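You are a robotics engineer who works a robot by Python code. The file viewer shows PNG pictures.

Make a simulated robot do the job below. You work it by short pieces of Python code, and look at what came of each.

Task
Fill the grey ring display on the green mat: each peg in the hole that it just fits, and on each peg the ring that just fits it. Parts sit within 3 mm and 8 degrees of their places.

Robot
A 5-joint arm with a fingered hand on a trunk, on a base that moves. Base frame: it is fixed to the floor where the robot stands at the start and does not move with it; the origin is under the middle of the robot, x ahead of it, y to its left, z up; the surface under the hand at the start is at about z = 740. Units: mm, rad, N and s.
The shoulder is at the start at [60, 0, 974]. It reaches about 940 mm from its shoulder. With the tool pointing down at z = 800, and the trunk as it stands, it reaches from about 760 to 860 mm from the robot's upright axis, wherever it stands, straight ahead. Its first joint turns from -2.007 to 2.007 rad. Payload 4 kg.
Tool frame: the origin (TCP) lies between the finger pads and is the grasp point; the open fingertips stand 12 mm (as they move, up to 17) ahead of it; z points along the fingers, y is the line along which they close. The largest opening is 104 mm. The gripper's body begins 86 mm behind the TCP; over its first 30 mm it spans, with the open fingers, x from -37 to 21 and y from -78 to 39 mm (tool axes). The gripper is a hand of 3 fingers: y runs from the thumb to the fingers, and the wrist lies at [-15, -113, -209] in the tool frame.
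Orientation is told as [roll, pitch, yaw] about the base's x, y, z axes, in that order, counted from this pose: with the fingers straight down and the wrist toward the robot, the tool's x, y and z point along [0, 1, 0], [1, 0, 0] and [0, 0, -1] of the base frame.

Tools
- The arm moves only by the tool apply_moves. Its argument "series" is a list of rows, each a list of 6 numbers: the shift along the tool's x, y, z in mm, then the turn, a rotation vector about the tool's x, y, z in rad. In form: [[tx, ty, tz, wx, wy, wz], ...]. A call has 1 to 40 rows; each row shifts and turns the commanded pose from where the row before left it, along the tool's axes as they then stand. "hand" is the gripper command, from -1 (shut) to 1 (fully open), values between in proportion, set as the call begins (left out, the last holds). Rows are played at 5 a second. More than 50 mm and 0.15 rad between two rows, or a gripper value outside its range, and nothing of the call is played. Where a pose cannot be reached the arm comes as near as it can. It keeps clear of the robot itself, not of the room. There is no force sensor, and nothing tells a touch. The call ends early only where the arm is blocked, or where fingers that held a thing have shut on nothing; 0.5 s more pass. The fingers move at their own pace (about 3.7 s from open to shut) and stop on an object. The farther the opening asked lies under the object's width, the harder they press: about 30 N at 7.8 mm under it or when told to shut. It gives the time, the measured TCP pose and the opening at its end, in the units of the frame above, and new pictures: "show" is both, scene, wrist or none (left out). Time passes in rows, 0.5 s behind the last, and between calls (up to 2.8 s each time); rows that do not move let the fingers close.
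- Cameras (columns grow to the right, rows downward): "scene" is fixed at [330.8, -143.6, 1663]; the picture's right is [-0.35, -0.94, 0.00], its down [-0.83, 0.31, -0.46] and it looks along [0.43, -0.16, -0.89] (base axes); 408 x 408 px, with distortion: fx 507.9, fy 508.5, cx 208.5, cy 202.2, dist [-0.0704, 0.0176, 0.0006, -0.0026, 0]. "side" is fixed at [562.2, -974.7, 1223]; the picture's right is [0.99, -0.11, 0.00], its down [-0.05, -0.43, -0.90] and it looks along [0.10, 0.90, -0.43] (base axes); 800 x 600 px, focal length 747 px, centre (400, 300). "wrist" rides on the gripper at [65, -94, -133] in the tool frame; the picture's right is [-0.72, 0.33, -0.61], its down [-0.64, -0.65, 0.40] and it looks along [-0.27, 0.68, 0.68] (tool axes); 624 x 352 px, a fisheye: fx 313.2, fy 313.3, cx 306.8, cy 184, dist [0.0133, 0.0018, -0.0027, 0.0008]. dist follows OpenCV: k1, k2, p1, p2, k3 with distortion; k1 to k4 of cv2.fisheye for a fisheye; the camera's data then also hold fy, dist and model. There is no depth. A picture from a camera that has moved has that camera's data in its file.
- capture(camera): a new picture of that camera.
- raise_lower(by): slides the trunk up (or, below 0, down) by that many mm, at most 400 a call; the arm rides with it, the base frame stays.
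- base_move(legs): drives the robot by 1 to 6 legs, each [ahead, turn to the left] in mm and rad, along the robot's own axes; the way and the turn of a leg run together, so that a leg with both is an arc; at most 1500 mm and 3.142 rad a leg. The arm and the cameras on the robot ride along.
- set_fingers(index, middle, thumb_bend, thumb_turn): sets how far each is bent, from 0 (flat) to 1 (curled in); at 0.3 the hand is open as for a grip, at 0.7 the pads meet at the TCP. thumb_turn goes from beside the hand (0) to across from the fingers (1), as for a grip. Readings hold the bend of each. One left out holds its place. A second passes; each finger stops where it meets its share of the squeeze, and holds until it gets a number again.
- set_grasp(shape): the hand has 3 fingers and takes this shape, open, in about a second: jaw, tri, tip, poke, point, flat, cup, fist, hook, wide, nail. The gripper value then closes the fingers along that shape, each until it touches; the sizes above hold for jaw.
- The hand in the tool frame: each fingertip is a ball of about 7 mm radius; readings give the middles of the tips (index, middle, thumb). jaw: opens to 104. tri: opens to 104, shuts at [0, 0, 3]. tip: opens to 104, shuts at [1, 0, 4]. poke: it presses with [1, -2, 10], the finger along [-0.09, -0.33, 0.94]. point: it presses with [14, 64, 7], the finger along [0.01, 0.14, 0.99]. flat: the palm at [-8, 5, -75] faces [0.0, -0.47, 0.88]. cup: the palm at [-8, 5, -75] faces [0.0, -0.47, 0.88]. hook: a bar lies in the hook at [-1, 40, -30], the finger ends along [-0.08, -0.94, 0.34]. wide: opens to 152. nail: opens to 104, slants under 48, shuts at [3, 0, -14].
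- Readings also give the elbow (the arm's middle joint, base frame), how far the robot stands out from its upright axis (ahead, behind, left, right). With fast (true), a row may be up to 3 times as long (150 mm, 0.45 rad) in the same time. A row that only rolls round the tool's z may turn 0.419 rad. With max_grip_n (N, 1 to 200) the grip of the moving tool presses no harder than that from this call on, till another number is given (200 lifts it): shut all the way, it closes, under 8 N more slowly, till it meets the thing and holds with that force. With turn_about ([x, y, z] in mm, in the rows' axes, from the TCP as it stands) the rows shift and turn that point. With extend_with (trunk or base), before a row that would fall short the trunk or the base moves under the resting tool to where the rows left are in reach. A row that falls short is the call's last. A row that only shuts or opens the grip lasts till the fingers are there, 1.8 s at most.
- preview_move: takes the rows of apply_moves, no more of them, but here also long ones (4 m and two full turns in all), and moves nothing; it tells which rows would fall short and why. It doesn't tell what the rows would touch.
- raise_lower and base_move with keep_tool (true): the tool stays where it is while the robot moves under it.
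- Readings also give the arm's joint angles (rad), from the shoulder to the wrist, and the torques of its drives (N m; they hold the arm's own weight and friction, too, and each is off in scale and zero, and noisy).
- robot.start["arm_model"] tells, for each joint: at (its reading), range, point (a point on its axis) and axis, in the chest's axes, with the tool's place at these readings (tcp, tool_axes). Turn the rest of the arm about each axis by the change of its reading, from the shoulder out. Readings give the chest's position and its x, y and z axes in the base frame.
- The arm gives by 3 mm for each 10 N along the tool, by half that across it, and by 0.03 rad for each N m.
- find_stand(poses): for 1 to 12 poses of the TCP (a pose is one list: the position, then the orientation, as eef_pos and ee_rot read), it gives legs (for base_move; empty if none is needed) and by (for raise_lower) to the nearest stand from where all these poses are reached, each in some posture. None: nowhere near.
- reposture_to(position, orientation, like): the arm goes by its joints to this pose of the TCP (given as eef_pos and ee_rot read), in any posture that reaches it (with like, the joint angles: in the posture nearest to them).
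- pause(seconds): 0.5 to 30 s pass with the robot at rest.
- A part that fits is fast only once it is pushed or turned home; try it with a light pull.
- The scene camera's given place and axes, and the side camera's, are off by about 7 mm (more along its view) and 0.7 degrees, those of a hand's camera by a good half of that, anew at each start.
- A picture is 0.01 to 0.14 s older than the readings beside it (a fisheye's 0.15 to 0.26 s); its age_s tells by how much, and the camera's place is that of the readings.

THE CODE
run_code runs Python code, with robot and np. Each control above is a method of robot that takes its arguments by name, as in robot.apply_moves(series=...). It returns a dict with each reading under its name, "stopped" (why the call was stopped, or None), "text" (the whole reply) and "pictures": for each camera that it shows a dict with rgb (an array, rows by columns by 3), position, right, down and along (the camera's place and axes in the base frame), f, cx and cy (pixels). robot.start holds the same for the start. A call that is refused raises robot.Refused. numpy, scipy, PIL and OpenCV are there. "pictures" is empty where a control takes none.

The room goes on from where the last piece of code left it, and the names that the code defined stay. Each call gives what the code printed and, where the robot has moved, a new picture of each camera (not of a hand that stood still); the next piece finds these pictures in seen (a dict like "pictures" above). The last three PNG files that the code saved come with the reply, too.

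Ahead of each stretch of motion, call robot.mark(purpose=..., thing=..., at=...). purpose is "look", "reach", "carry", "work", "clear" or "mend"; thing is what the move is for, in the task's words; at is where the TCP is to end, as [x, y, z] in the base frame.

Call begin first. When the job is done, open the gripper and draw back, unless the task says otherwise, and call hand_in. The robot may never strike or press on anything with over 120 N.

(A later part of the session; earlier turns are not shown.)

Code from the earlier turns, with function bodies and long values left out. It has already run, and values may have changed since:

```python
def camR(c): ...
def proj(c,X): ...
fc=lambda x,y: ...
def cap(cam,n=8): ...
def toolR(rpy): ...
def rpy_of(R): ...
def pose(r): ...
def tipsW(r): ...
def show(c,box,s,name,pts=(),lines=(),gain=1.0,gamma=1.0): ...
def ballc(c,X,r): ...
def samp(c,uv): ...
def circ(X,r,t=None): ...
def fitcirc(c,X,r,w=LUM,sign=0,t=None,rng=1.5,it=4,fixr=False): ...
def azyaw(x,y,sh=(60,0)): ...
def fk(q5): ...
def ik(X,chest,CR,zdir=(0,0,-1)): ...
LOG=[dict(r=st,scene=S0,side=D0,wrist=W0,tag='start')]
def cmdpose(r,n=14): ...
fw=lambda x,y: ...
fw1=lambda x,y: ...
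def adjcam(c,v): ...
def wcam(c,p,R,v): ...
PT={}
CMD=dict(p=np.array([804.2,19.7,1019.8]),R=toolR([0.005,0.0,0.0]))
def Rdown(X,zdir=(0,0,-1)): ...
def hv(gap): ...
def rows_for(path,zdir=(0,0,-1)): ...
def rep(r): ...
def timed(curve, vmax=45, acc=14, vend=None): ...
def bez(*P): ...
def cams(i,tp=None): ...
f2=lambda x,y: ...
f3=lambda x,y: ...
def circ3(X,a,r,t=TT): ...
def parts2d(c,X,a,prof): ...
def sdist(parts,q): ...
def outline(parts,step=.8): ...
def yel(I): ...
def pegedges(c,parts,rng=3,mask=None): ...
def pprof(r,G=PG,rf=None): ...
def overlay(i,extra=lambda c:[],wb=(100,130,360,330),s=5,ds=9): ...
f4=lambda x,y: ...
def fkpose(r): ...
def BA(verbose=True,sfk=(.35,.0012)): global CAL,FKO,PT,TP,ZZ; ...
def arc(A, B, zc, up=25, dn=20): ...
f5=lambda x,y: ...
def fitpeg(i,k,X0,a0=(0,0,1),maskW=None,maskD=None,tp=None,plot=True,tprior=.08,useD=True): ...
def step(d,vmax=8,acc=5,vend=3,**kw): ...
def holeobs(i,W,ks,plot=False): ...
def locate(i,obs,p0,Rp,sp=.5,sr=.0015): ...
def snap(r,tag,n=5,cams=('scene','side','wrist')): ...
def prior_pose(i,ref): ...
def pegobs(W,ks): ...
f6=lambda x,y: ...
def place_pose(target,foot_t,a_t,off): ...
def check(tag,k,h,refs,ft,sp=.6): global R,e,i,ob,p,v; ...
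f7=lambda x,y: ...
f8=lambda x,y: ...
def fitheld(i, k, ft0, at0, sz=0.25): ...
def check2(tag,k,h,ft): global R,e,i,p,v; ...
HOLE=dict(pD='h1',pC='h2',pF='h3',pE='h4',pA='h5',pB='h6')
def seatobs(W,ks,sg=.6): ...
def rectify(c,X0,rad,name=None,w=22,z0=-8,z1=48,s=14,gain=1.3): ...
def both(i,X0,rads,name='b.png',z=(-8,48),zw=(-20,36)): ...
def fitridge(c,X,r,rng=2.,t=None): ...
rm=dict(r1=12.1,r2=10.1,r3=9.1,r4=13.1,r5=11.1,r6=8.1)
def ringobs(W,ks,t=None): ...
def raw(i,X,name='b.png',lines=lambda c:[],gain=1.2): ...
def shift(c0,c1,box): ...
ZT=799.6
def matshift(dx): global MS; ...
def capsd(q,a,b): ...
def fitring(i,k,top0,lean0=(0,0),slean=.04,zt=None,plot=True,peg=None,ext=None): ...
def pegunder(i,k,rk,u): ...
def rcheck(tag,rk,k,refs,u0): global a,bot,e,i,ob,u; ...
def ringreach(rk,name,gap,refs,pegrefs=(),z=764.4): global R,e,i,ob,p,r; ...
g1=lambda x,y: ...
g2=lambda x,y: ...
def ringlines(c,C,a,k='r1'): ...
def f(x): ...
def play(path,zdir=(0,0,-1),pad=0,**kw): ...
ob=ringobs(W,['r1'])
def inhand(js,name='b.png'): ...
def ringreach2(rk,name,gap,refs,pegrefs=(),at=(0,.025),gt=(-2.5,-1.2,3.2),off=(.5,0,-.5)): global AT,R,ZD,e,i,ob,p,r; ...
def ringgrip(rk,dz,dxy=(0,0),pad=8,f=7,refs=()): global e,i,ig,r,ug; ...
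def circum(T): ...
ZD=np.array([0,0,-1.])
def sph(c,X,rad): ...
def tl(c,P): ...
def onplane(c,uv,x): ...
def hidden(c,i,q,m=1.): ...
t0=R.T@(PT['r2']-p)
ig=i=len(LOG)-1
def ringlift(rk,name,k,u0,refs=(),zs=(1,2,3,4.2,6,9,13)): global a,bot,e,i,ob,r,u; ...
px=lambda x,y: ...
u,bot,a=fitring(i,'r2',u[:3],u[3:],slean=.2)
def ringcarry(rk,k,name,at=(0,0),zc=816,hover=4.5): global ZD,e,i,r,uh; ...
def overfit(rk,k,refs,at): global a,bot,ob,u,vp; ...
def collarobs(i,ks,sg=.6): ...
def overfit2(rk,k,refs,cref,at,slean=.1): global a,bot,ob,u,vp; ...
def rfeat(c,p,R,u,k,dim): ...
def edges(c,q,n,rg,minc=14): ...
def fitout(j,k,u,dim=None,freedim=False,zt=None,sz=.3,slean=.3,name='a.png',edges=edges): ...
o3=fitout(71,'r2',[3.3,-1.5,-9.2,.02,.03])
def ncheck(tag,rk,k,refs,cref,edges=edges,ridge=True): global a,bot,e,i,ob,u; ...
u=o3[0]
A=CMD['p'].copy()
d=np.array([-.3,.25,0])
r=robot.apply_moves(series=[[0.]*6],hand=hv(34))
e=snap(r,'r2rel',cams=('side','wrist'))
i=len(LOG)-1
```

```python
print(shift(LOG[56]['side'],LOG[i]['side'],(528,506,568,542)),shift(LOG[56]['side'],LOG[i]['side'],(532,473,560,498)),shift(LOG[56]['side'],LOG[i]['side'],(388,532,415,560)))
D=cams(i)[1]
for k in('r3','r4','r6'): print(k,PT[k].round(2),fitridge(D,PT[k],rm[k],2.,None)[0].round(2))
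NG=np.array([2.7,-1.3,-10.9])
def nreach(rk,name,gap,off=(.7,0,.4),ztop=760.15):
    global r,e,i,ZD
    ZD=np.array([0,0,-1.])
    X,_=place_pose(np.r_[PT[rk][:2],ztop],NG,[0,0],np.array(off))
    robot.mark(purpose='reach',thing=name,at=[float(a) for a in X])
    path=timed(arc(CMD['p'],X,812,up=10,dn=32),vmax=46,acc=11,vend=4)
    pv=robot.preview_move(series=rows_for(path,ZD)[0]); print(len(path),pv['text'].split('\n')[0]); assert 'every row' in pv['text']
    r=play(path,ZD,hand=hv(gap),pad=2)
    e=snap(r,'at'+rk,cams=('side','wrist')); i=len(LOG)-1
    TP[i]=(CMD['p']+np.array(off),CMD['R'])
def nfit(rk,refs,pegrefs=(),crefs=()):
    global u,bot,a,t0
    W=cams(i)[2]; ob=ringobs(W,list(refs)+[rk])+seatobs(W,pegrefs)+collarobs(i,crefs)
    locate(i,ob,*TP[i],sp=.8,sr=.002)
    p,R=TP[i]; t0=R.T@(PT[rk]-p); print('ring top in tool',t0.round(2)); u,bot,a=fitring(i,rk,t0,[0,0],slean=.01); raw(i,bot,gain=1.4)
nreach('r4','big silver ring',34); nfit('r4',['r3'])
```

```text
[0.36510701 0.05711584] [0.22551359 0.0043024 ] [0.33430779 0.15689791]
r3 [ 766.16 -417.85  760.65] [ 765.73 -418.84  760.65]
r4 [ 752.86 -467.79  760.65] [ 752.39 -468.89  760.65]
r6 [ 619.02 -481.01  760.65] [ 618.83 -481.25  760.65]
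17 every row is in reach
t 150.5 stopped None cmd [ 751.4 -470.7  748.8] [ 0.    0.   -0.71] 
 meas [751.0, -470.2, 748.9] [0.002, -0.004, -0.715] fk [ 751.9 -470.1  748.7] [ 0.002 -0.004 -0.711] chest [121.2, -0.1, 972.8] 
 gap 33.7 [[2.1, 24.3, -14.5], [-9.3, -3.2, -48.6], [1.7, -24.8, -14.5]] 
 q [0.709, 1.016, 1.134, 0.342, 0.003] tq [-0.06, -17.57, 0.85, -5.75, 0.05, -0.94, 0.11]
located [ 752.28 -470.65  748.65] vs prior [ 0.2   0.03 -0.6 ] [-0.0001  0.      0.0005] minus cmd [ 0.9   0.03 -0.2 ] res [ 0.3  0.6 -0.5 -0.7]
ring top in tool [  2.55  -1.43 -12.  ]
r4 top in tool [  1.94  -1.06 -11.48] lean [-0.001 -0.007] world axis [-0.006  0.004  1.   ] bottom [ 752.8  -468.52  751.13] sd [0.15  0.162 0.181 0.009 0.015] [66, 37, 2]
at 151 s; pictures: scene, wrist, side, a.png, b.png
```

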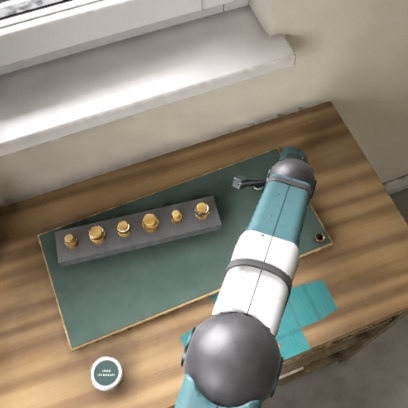

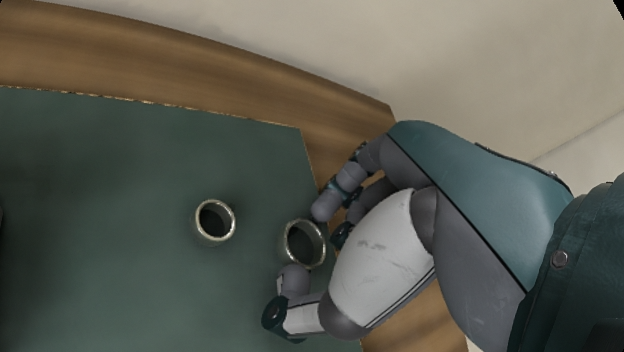

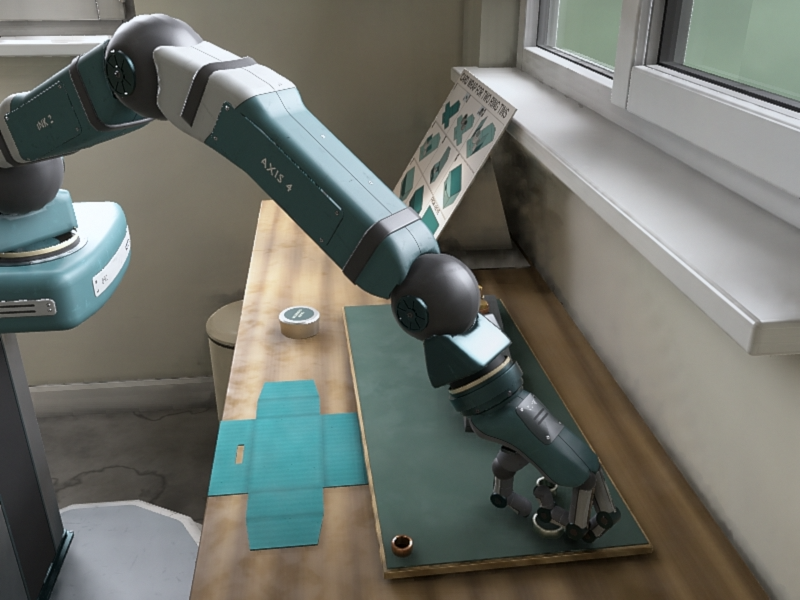

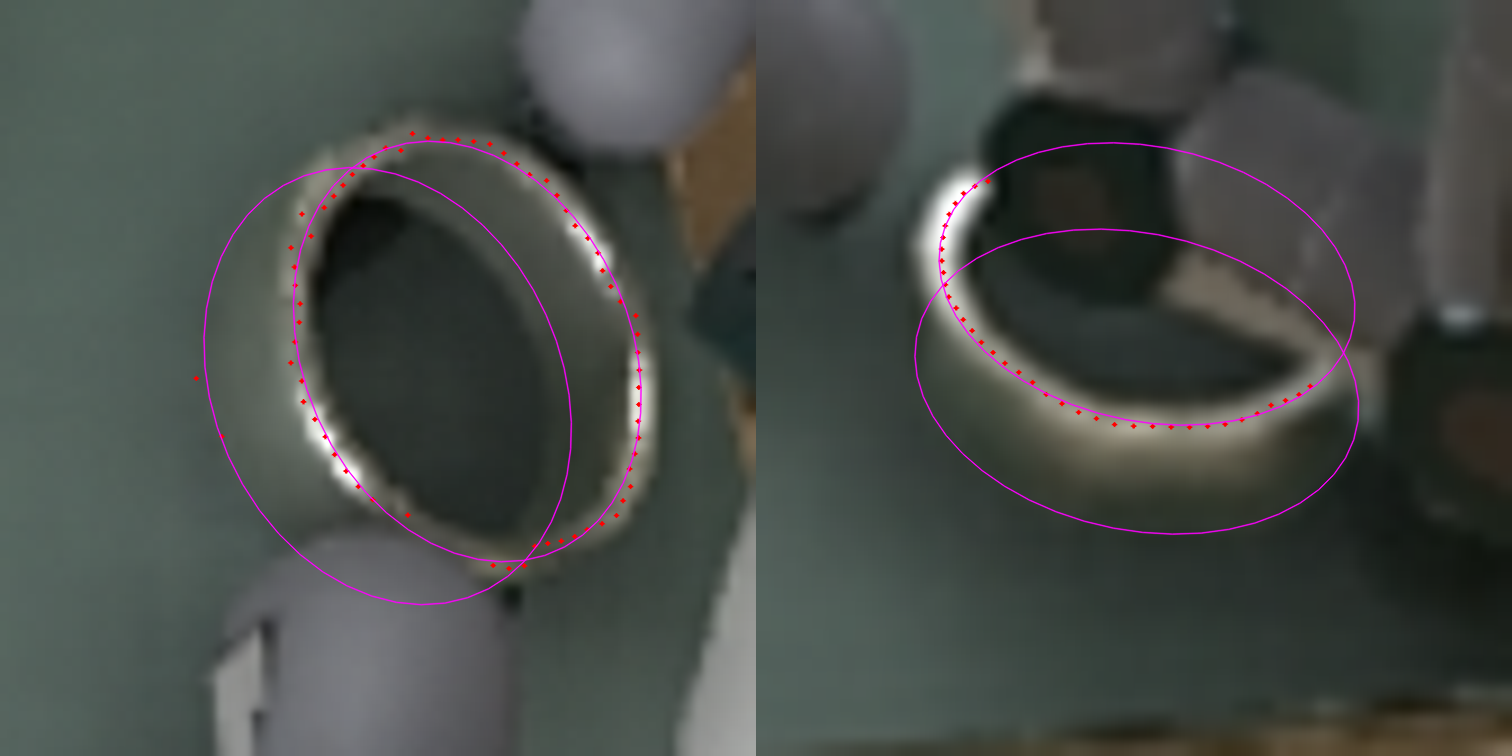

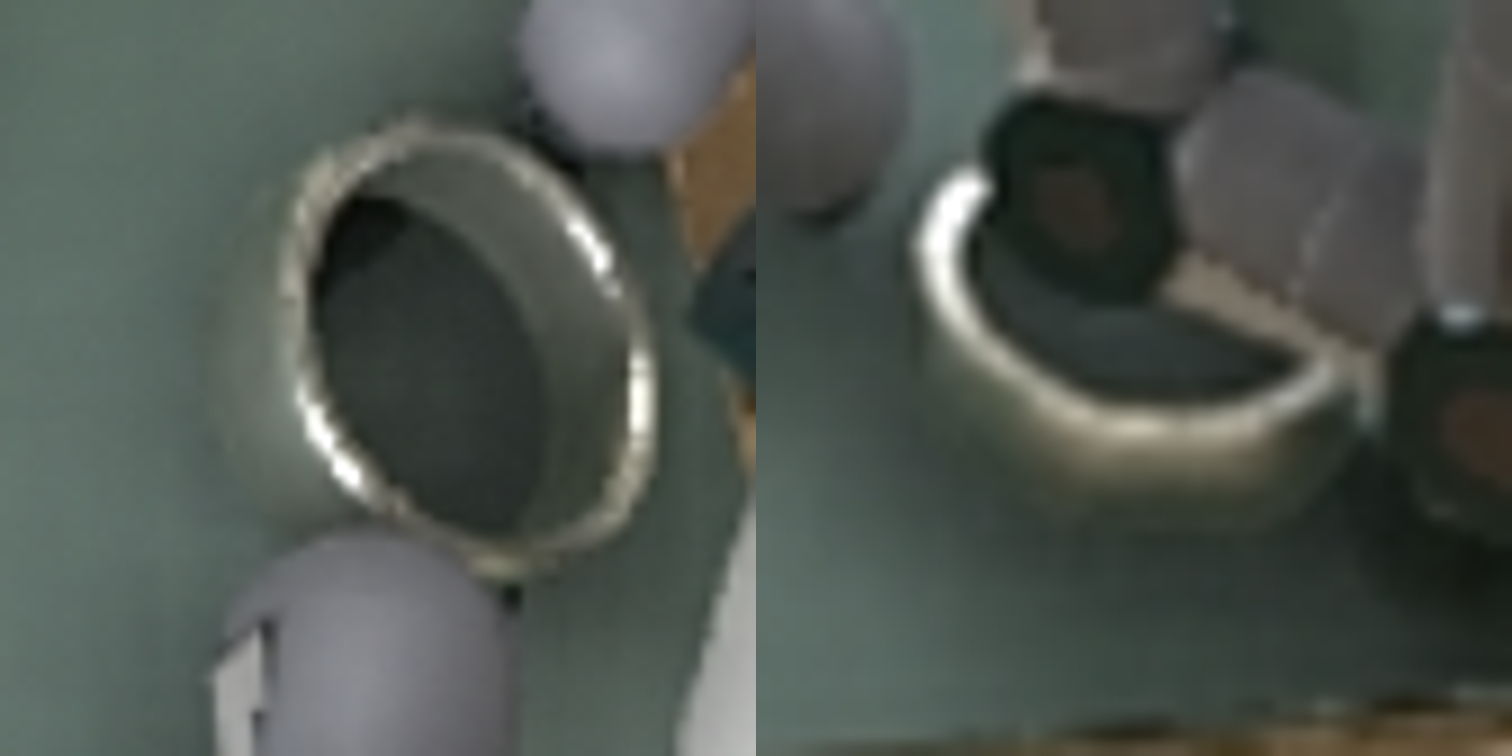

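```python
def ngrip(rk,dt=(0,0,0),pad=5):
    global r,e,i,ig
    A=CMD['p'].copy(); d=CMD['R']@np.array(dt,float)
    if np.any(d): r=play([A+d],ZD,pad=pad,hand=-1,max_grip_n=5)
    else: r=robot.apply_moves(series=[[0.]*6],hand=-1,max_grip_n=5); rep(r)
    e=snap(r,'grip'+rk,cams=('side','wrist')); ig=i=len(LOG)-1; TP[i]=prior_pose(i,i-1)
    T=np.array(r['fingertips']); w=T[0,1]-T[2,1]-2*(rm[rk]+1); print('tips minus OD',round(w,1)); return w
ia=i; w=ngrip('r4',(-.4,0,-.3))
if 7.5<w<11.5: ringlift('r4','big silver ring','pE',[2.7,-1.4,-9.5],['r3'])
else: raw(i,bot,gain=1.4)
```

```text
t 152.5 stopped None cmd [ 751.1 -471.   749.1] [ 0.    0.   -0.71] 
 meas [751.0, -471.0, 751.3] [0.002, -0.004, -0.715] fk [ 751.9 -470.2  750. ] [ 0.002 -0.004 -0.711] chest [121.0, 0.0, 972.8] 
 gap 23.2 [[3.0, 17.8, -13.7], [-9.1, -4.0, -56.8], [1.4, -20.8, -14.9]] 
 q [0.709, 1.014, 1.134, 0.344, 0.003] tq [-0.35, -17.36, 1.1, -5.66, 0.1, -1.02, 0.09]
tips minus OD 10.4
t 154.4 stopped None cmd [ 751.1 -471.   762.1] [ 0.    0.   -0.71] 
 meas [752.4, -470.8, 762.5] [0.002, -0.004, -0.715] fk [ 751.8 -470.1  762.4] [ 0.002 -0.004 -0.711] chest [121.2, -0.1, 972.8] 
 gap 22.9 [[3.0, 17.8, -13.7], [-9.1, -4.0, -56.8], [1.4, -20.8, -14.9]] 
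 q [0.709, 0.993, 1.136, 0.363, 0.003] tq [-0.26, -18.04, 0.59, -5.74, 0.11, -1.05, 0.08]
located [ 752.35 -471.15  762.13] vs prior [ 0.33 -0.2   0.18] [ 0.0001 -0.     -0.0001] minus cmd [ 1.23 -0.16 -0.02] res [ 0.1 -0.1]
r4 top in tool [  2.28  -2.14 -10.5 ] lean [ 0.032 -0.004] world axis [0.018 0.027 0.999] bottom [ 752.05 -468.27  763.64] sd [0.131 0.161 0.178 0.019 0.017] [54, 45, 17]
r4 top in tool [  2.28  -2.14 -10.5 ] lean [ 0.033 -0.004] world axis [0.018 0.027 0.999] bottom [ 752.05 -468.27  763.64] sd [0.131 0.162 0.179 0.019 0.017] [54, 45, 17]
at 154 s; pictures: scene, wrist, side, a.png, b.png
```

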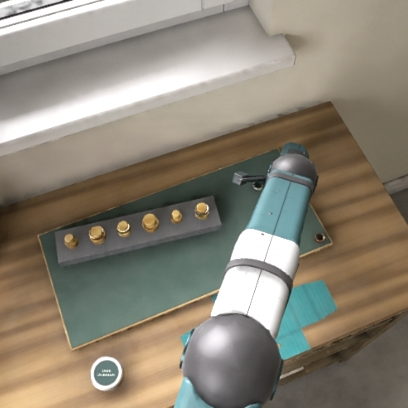

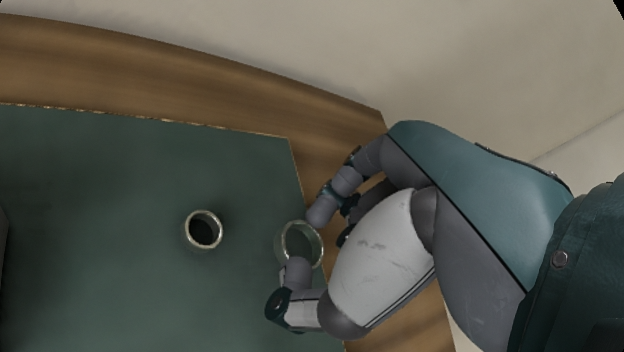

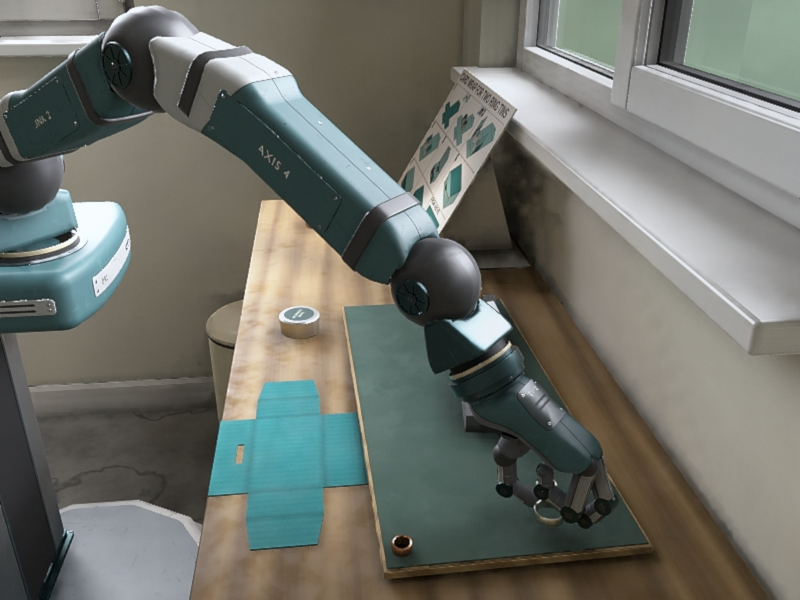

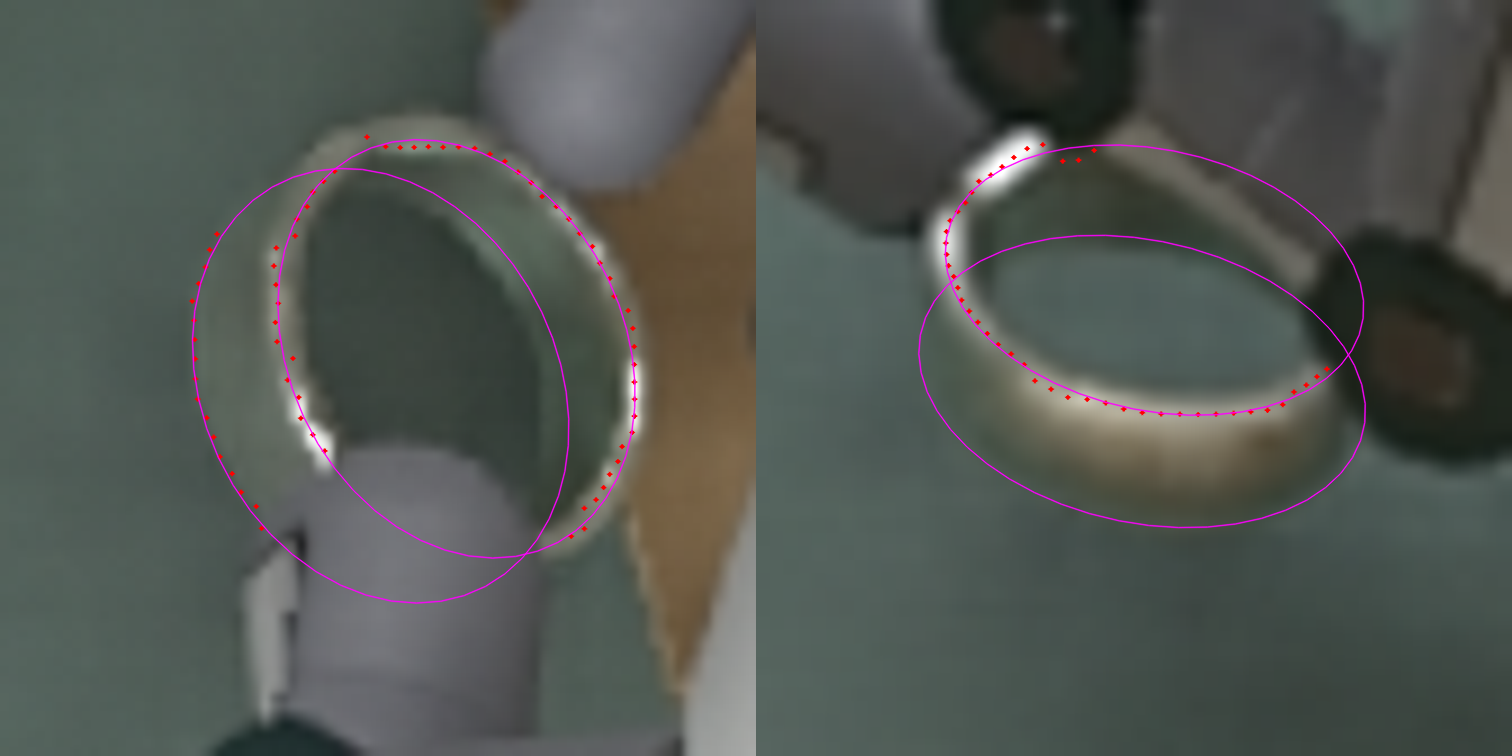

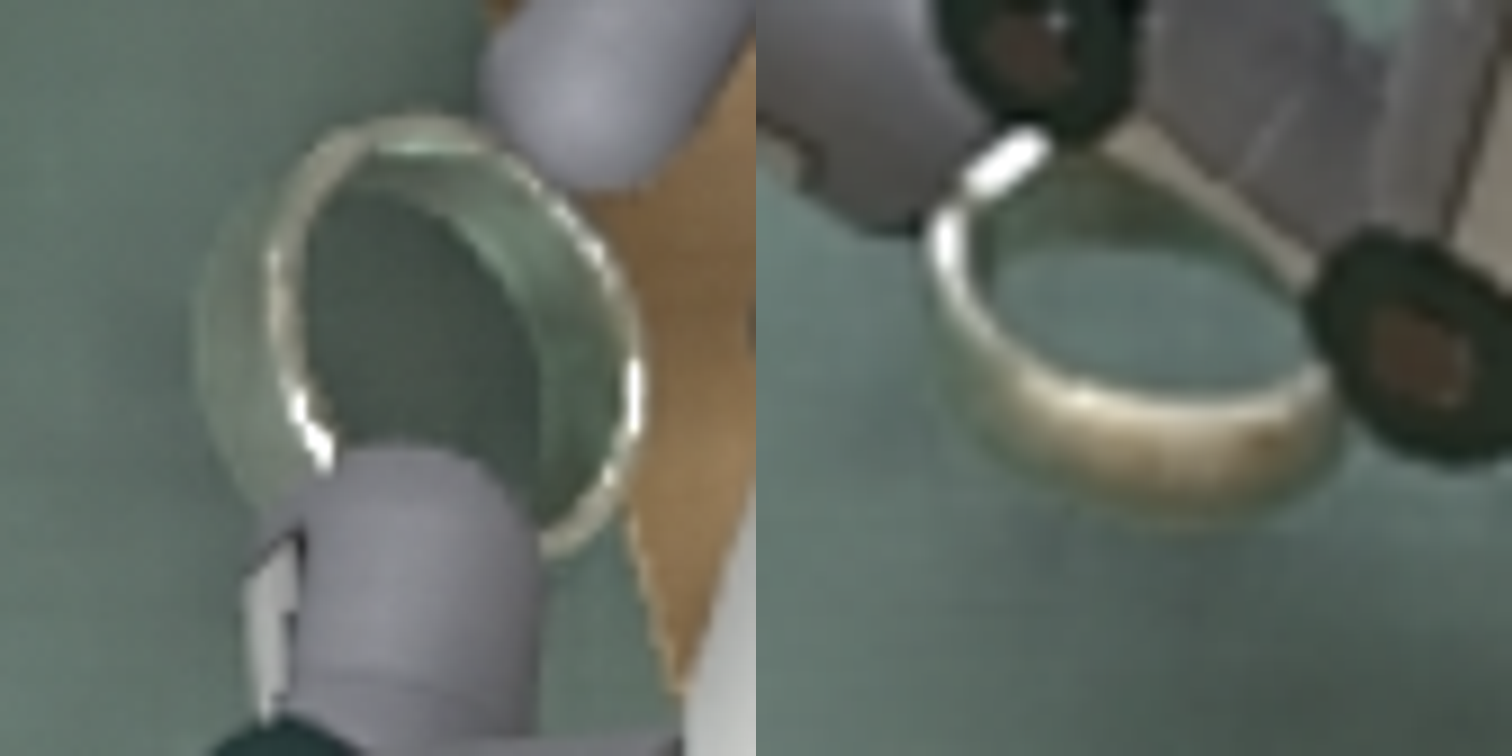

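```python
il=i; OFFH=np.array([0,-.2,.4]); AT=[.015,0.]
ringcarry('r4','pE','big silver ring',AT,hover=4.)
overfit2('r4','pE',['pD'],['pC','pF'],AT,.1)
```

```text
17 every row is in reach
t 158.5 stopped None cmd [ 755.7 -193.   801.7] [ 0.015  0.    -0.37 ] 
 meas [754.4, -193.0, 803.6] [0.013, -0.002, -0.367] fk [ 755.2 -191.1  803.9] [ 0.013 -0.002 -0.364] chest [121.2, 0.0, 972.8] 
 gap 22.7 [[3.0, 17.8, -13.7], [-9.1, -4.0, -56.8], [1.4, -20.8, -14.9]] 
 q [0.347, 0.572, 1.789, 0.133, 0.021] tq [-0.05, -13.77, 0.61, -5.2, 0.08, -1.08, 0.07]
{'m3': (0.76, -0.11), 'm4': (0.76, 0.2)}
pE at [ 754.64 -190.35  760.5 ] minus hole [0.22 0.09] 112
located [ 754.9  -192.92  802.86] vs prior [-0.76  0.27  0.79] [ 0.0006 -0.0001  0.0025] minus cmd [-0.76  0.07  1.19] res [-1.1 -0.4  0.4  0.8  0.7  0.  -0.3 -0.6]
pE at [ 754.15 -190.41  760.5 ] minus hole [-0.27  0.02] 112
located [ 754.92 -192.96  803.04] vs prior [-0.74  0.23  0.97] [ 0.0006 -0.0001  0.0024] minus cmd [-0.74  0.03  1.37] res [-1.1 -0.3  0.5  0.7  0.6  0.  -0.3 -0.5]
r4 top in tool [ 2.53 -1.5  -9.85] lean [0.035 0.001] world axis [0.009 0.018 1.   ] bottom [ 754.3  -190.36  803.93] sd [0.177 0.215 0.187 0.019 0.018] [56, 59, 17]
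pE at [ 754.24 -190.53  760.5 ] minus hole [-0.18 -0.1 ] 111
r4 top in tool [ 2.57 -1.58 -9.98] lean [0.033 0.001] world axis [0.007 0.016 1.   ] bottom [ 754.25 -190.28  804.06] sd [0.18  0.218 0.187 0.019 0.019] [56, 60, 17]
peg-ring (held depth) [-0.01 -0.25 -4.46]
r4 top in tool [ 2.53 -1.5  -9.85] lean [0.035 0.001] world axis [0.008 0.018 1.   ] bottom [ 754.31 -190.36  803.93] sd [0.177 0.215 0.187 0.019 0.018] [56, 59, 17]
peg-ring [-0.07 -0.17 -4.33]
at 159 s; pictures: scene, wrist, side, a.png, b.png
```

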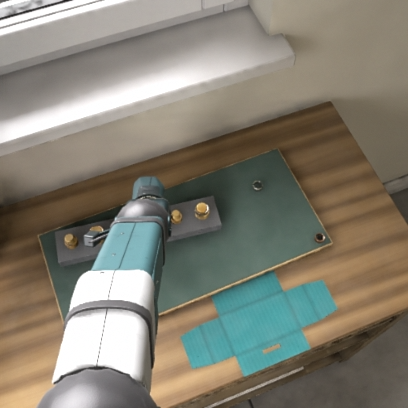

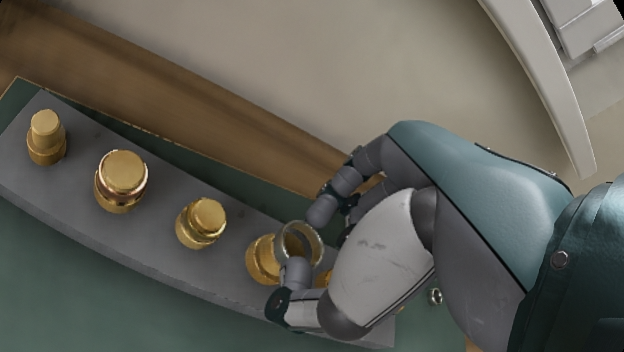

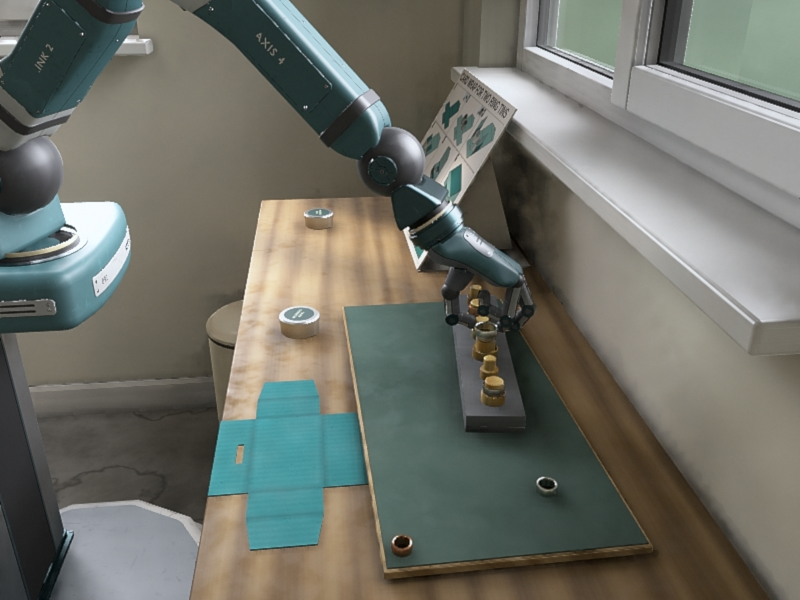

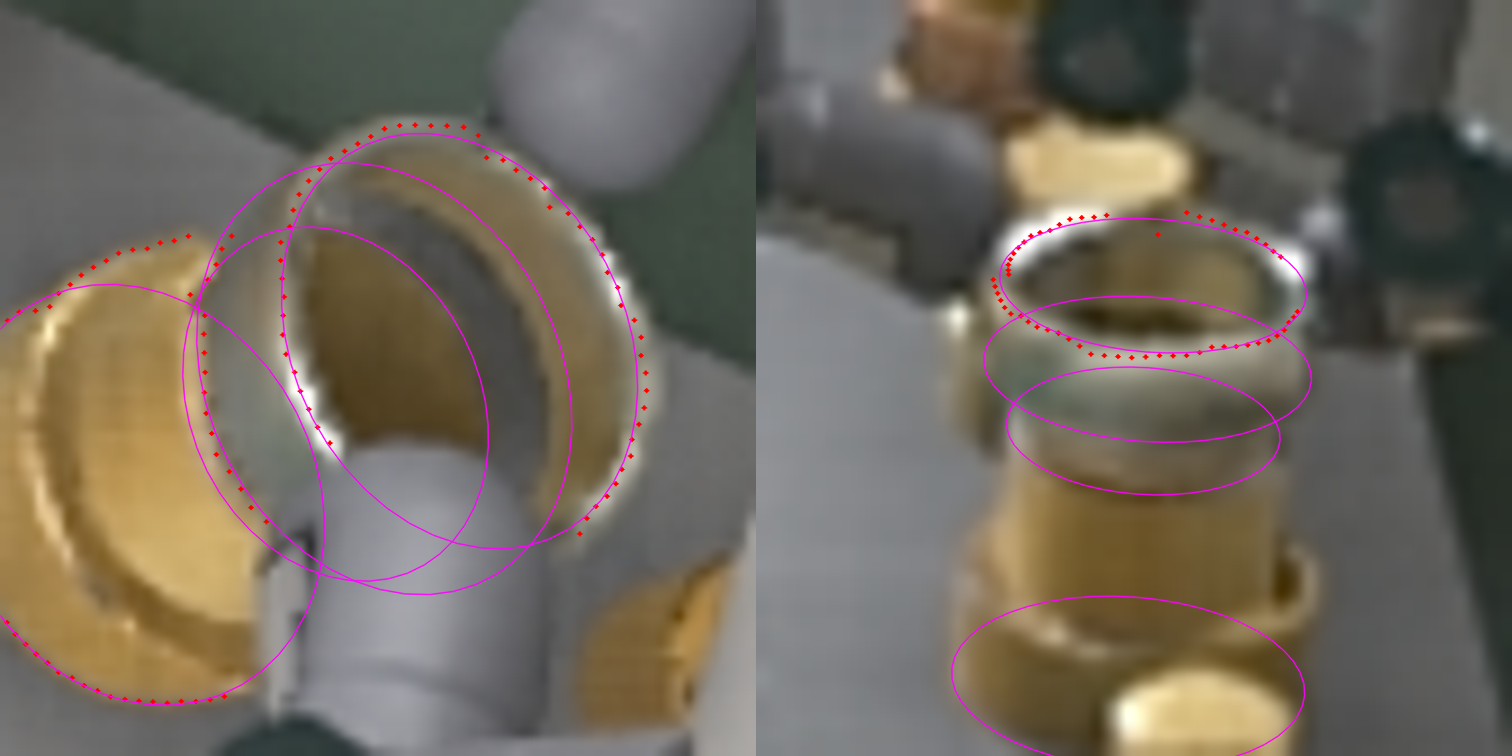

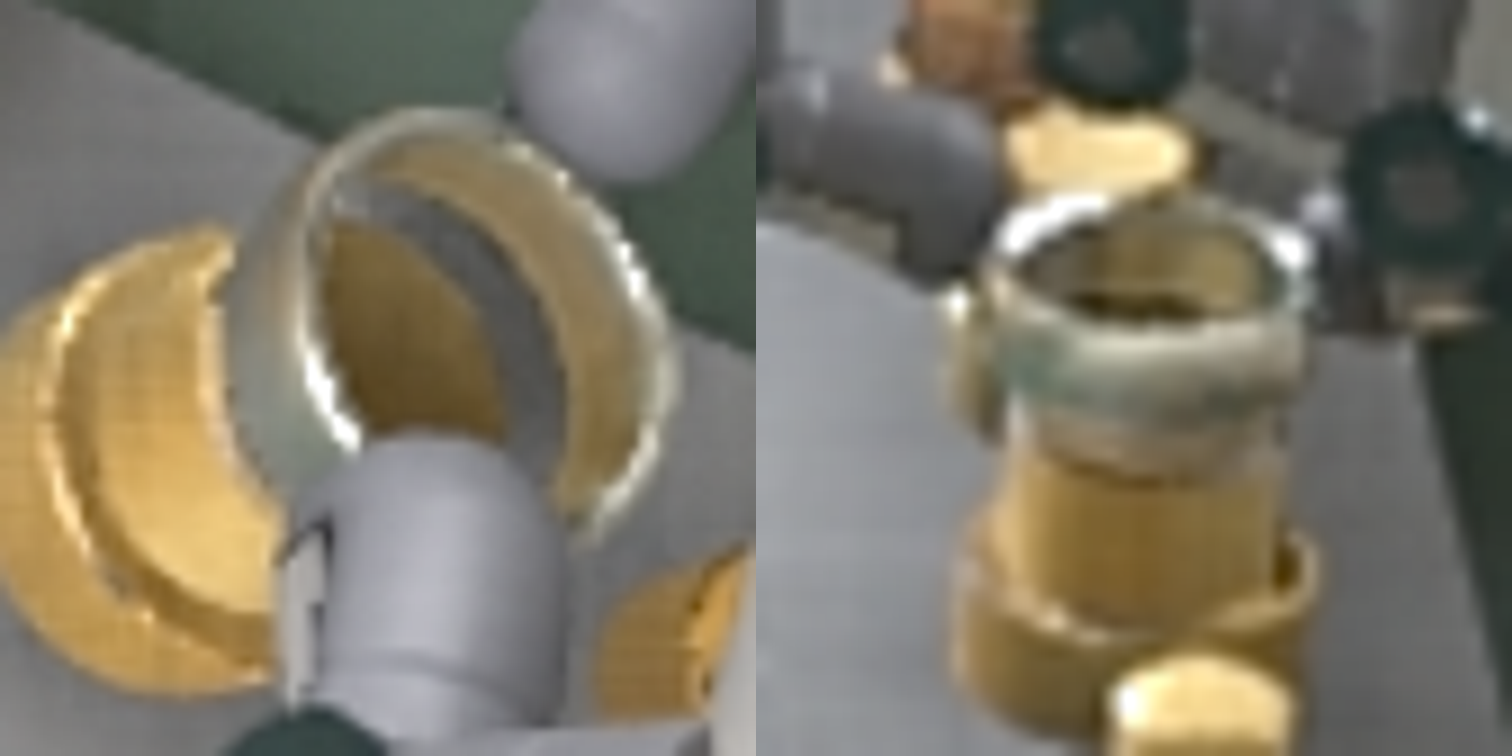

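```python
def ncheck2(tag,rk,k,refs,cref):
    global i,e,u,bot,a,ob
    e=snap(r,tag,cams=('side','wrist')); i=len(LOG)-1
    tp=prior_pose(i,i-1); TP[i]=tp
    for _ in range(2):
        W=cams(i)[2]; v_,E=pegunder(i,k,rk,u)
        ob=seatobs(W,refs)+collarobs(i,cref)+[('t'+k[1],proj(W,v_+[0,0,38.5])[0],.6)]; locate(i,ob,*tp,sp=.8,sr=.002)
    v_,E=pegunder(i,k,rk,u)
    u,bot,a=fitring(i,rk,u[:3],u[3:],slean=.1,peg=v_); print('peg-ring',(np.r_[v_[:2],ZT]-bot).round(2)); raw(i,bot,gain=1.4)
step([-.23,.09,-7.2],vmax=3,acc=2.5,vend=1.8,zdir=ZD,pad=1)
ncheck2('onE','r4','pE',['pD'],['pC','pF'])
```

```text
t 160.0 stopped None cmd [ 755.4 -192.9  794.5] [ 0.015  0.    -0.37 ] 
 meas [754.1, -192.4, 794.9] [0.014, -0.001, -0.365] fk [ 754.8 -190.9  795.8] [ 0.014 -0.003 -0.365] chest [121.2, 0.0, 972.8] 
 gap 23.4 [[1.8, 17.5, -12.2], [-9.0, -2.9, -54.7], [1.4, -20.8, -14.9]] 
 q [0.347, 0.586, 1.794, 0.113, 0.023] tq [-0.13, -14.08, 1.26, -5.11, 0.07, -1.03, 0.1]
pE at [ 754.64 -191.17  760.5 ] minus hole [ 0.22 -0.74] 93
located [ 754.42 -192.53  795.57] vs prior [-0.27  0.34 -0.27] [-0.0001  0.      0.0011] minus cmd [-1.01  0.37  1.1 ] res [-0.7 -0.   0.3  0.5  0.4  0.1 -0.5 -0.7]
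pE at [ 754.27 -190.7   760.5 ] minus hole [-0.15 -0.27] 93
located [ 754.42 -192.52  795.53] vs prior [-0.28  0.35 -0.32] [-0.0001  0.      0.0011] minus cmd [-1.02  0.38  1.06] res [-0.7 -0.   0.3  0.5  0.4  0.1 -0.5 -0.7]
pE at [ 754.25 -190.67  760.5 ] minus hole [-0.17 -0.24] 93
r4 top in tool [ 1.81 -1.1  -9.11] lean [0.049 0.011] world axis [0.022 0.027 0.999] bottom [ 753.79 -190.81  795.68] sd [0.207 0.231 0.209 0.02  0.019] [54, 59, 16]
peg-ring [0.46 0.14 3.92]
at 160 s; pictures: scene, wrist, side, a.png, b.png
```

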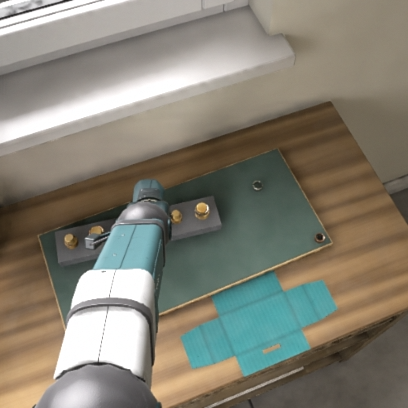

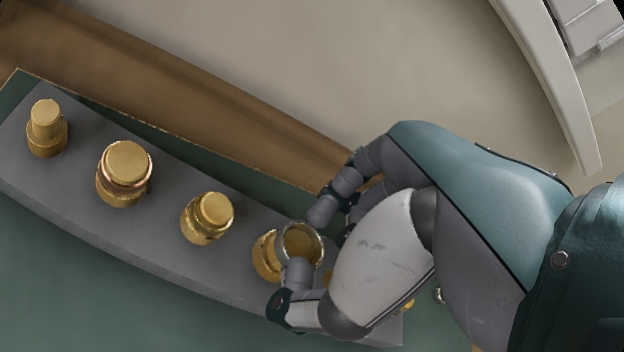

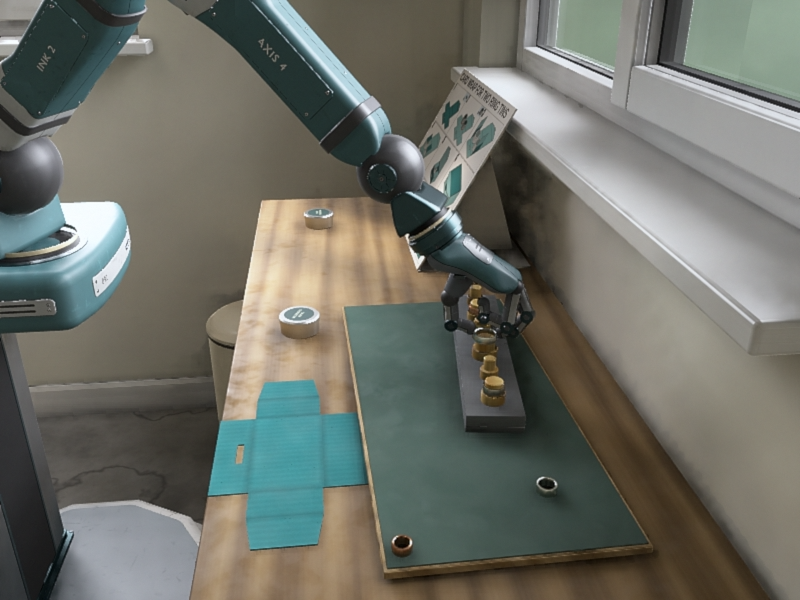

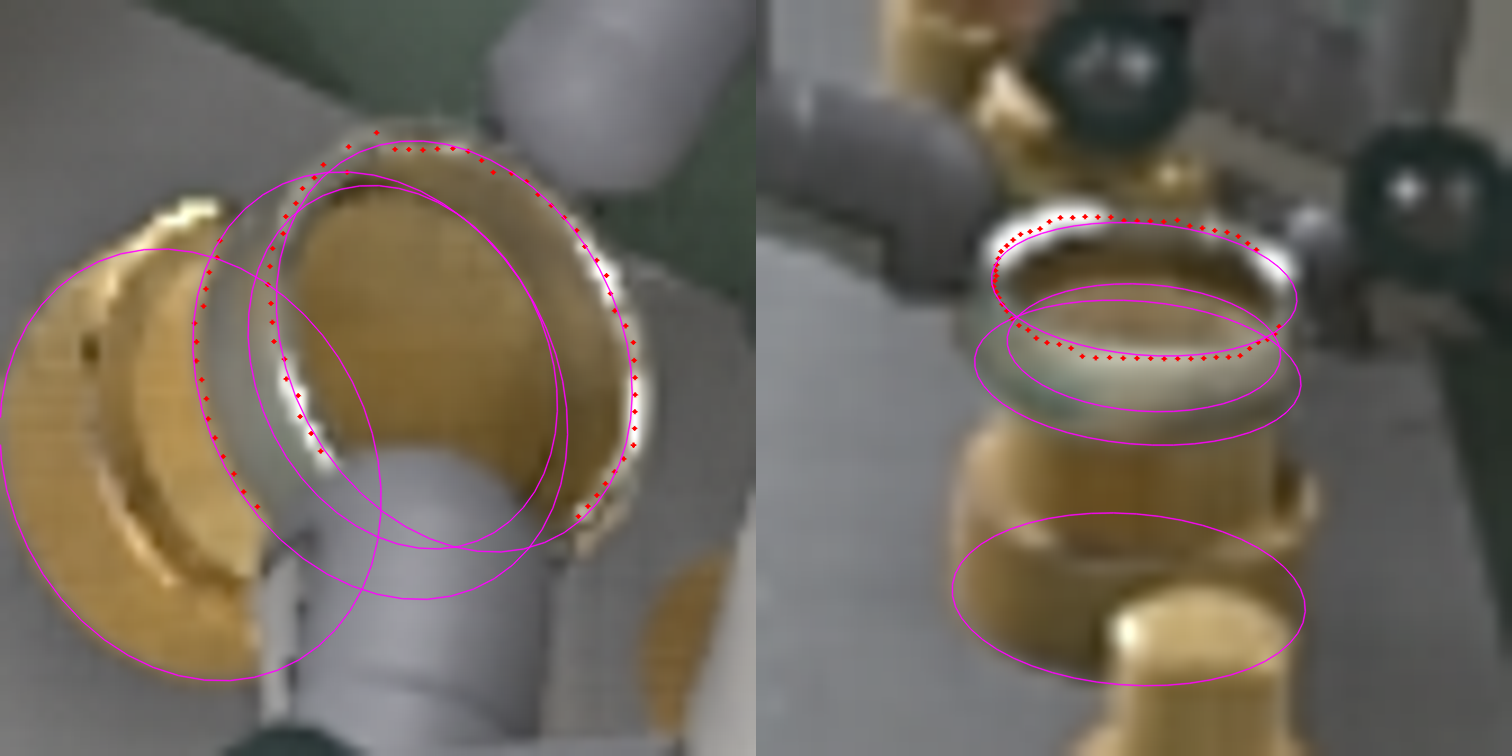

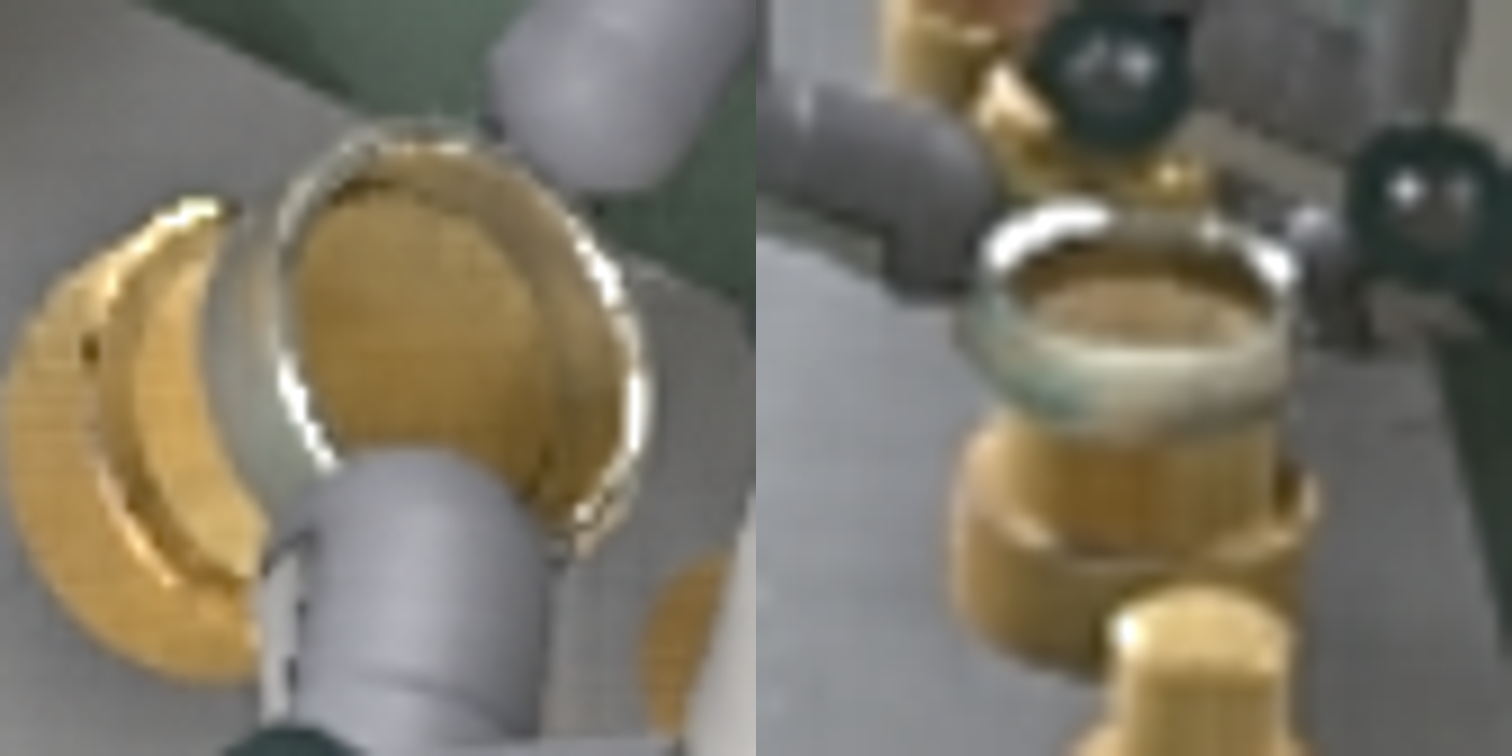

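```python
def ndown(rk,name,k,d,gap):
    global r,e,i
    step(d,vmax=3,acc=2.5,vend=2.5,zdir=ZD)
    robot.mark(purpose='clear',thing=name+' on its peg',at=[float(a) for a in CMD['p']])
    r=robot.apply_moves(series=[[0.]*6],hand=hv(gap)); rep(r)
    e=snap(r,rk+'rel',cams=('side','wrist')); i=len(LOG)-1
    TP[i]=prior_pose(i,i-1); raw(i,np.r_[PT[HOLE[k]][:2],793])
ndown('r4','big silver ring','pE',[.25,-.09,-7.9],32)
```

```text
t 161.2 stopped None cmd [ 755.7 -193.   786.6] [ 0.015  0.    -0.37 ] 
 meas [755.0, -192.2, 788.8] [0.014, -0.001, -0.365] fk [ 755.7 -191.2  787.6] [ 0.014 -0.002 -0.365] chest [121.2, 0.0, 972.8] 
 gap 23.5 [[1.8, 17.5, -12.2], [-9.2, -2.5, -53.5], [1.4, -20.8, -14.9]] 
 q [0.347, 0.604, 1.791, 0.099, 0.023] tq [0.35, -13.74, 1.05, -5.18, 0.08, -0.97, 0.05]
t 162.3 stopped None cmd [ 755.7 -193.   786.6] [ 0.015  0.    -0.37 ] 
 meas [755.0, -192.2, 788.9] [0.014, -0.001, -0.365] fk [ 755.7 -191.2  787.6] [ 0.014 -0.002 -0.365] chest [121.2, 0.0, 972.8] 
 gap 32.9 [[1.8, 22.6, -13.8], [-9.4, -3.6, -48.2], [1.6, -24.3, -14.8]] 
 q [0.347, 0.604, 1.791, 0.099, 0.023] tq [-0.05, -13.76, 0.85, -5.09, 0.06, -1.06, 0.07]
at 162 s; pictures: scene, wrist, side, b.png
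```

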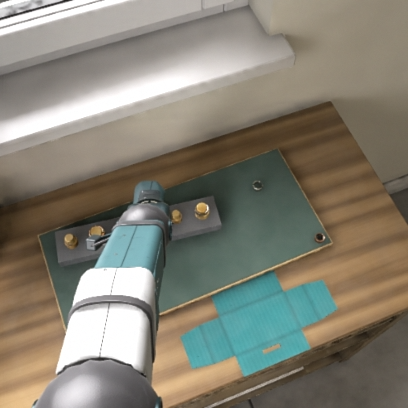

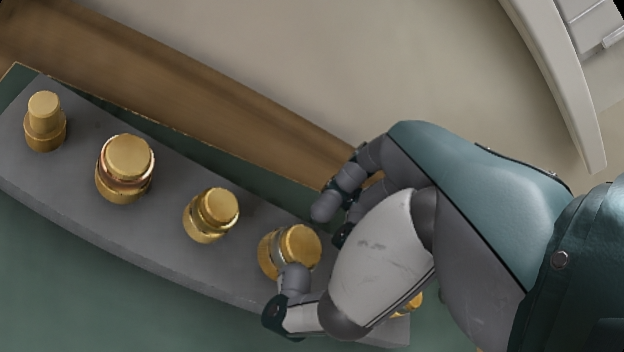

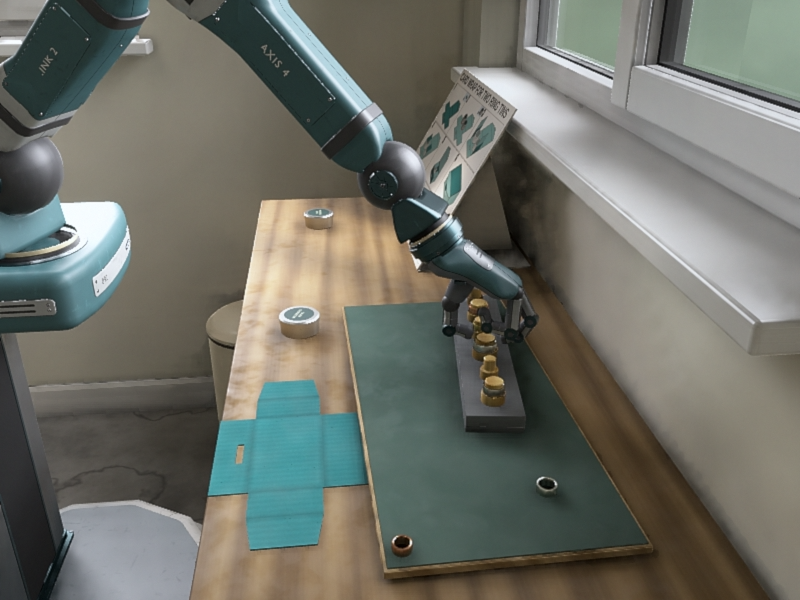

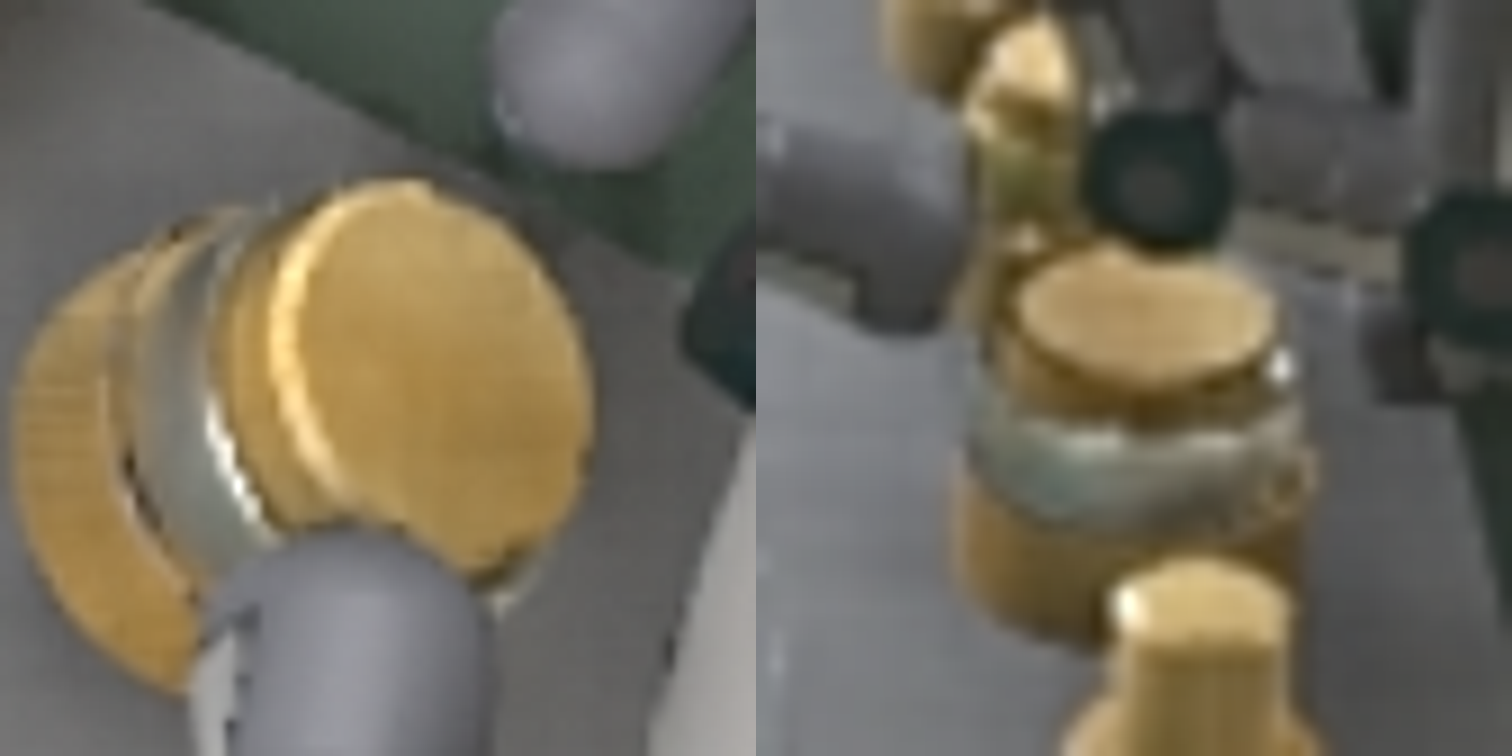

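```python
NG=np.array([3.0,-1.3,-11.1])
nreach('r6','small copper ring',27,off=(.5,0,.2),ztop=760.5)
W=cams(i)[2]; print({k:proj(W,PT[k])[0].round() for k in('r3','r6','tB','tA','m3')})
nfit('r6',['r3'])
```

```text
17 every row is in reach
t 166.3 stopped None cmd [ 617.1 -484.   749.2] [ 0.    0.   -0.86] 
 meas [617.8, -484.1, 750.2] [0.003, 0.004, -0.866] fk [ 617.6 -483.4  749.7] [ 0.003  0.003 -0.863] chest [121.2, -0.1, 972.8] 
 gap 27.7 [[1.8, 21.9, -13.4], [-8.9, -3.9, -46.9], [2.8, -21.3, -14.4]] 
 q [0.859, 0.78, 1.593, 0.126, 0.005] tq [-0.32, -15.95, 0.81, -4.92, 0.08, -0.99, 0.13]
{'r3': array([150.,  24.]), 'r6': array([304., 243.]), 'tB': array([-79., -20.]), 'tA': array([-152.,  -16.]), 'm3': array([228.,  -3.])}
located [ 618.01 -483.96  749.16] vs prior [ 0.44 -0.01 -0.24] [ 0.0007 -0.0017 -0.0028] minus cmd [ 0.94 -0.01 -0.04] res [ 1.1 -0.5 -1.   0.4]
ring top in tool [  2.69  -1.6  -11.48]
r6 top in tool [  2.22  -0.85 -10.94] lean [0.07  0.001] world axis [0.052 0.044 0.998] bottom [ 618.66 -482.27  751.12] sd [0.151 0.24  0.297 0.026 0.01 ] [70, 12, 14]
at 166 s; pictures: scene, wrist, side, a.png, b.png
```

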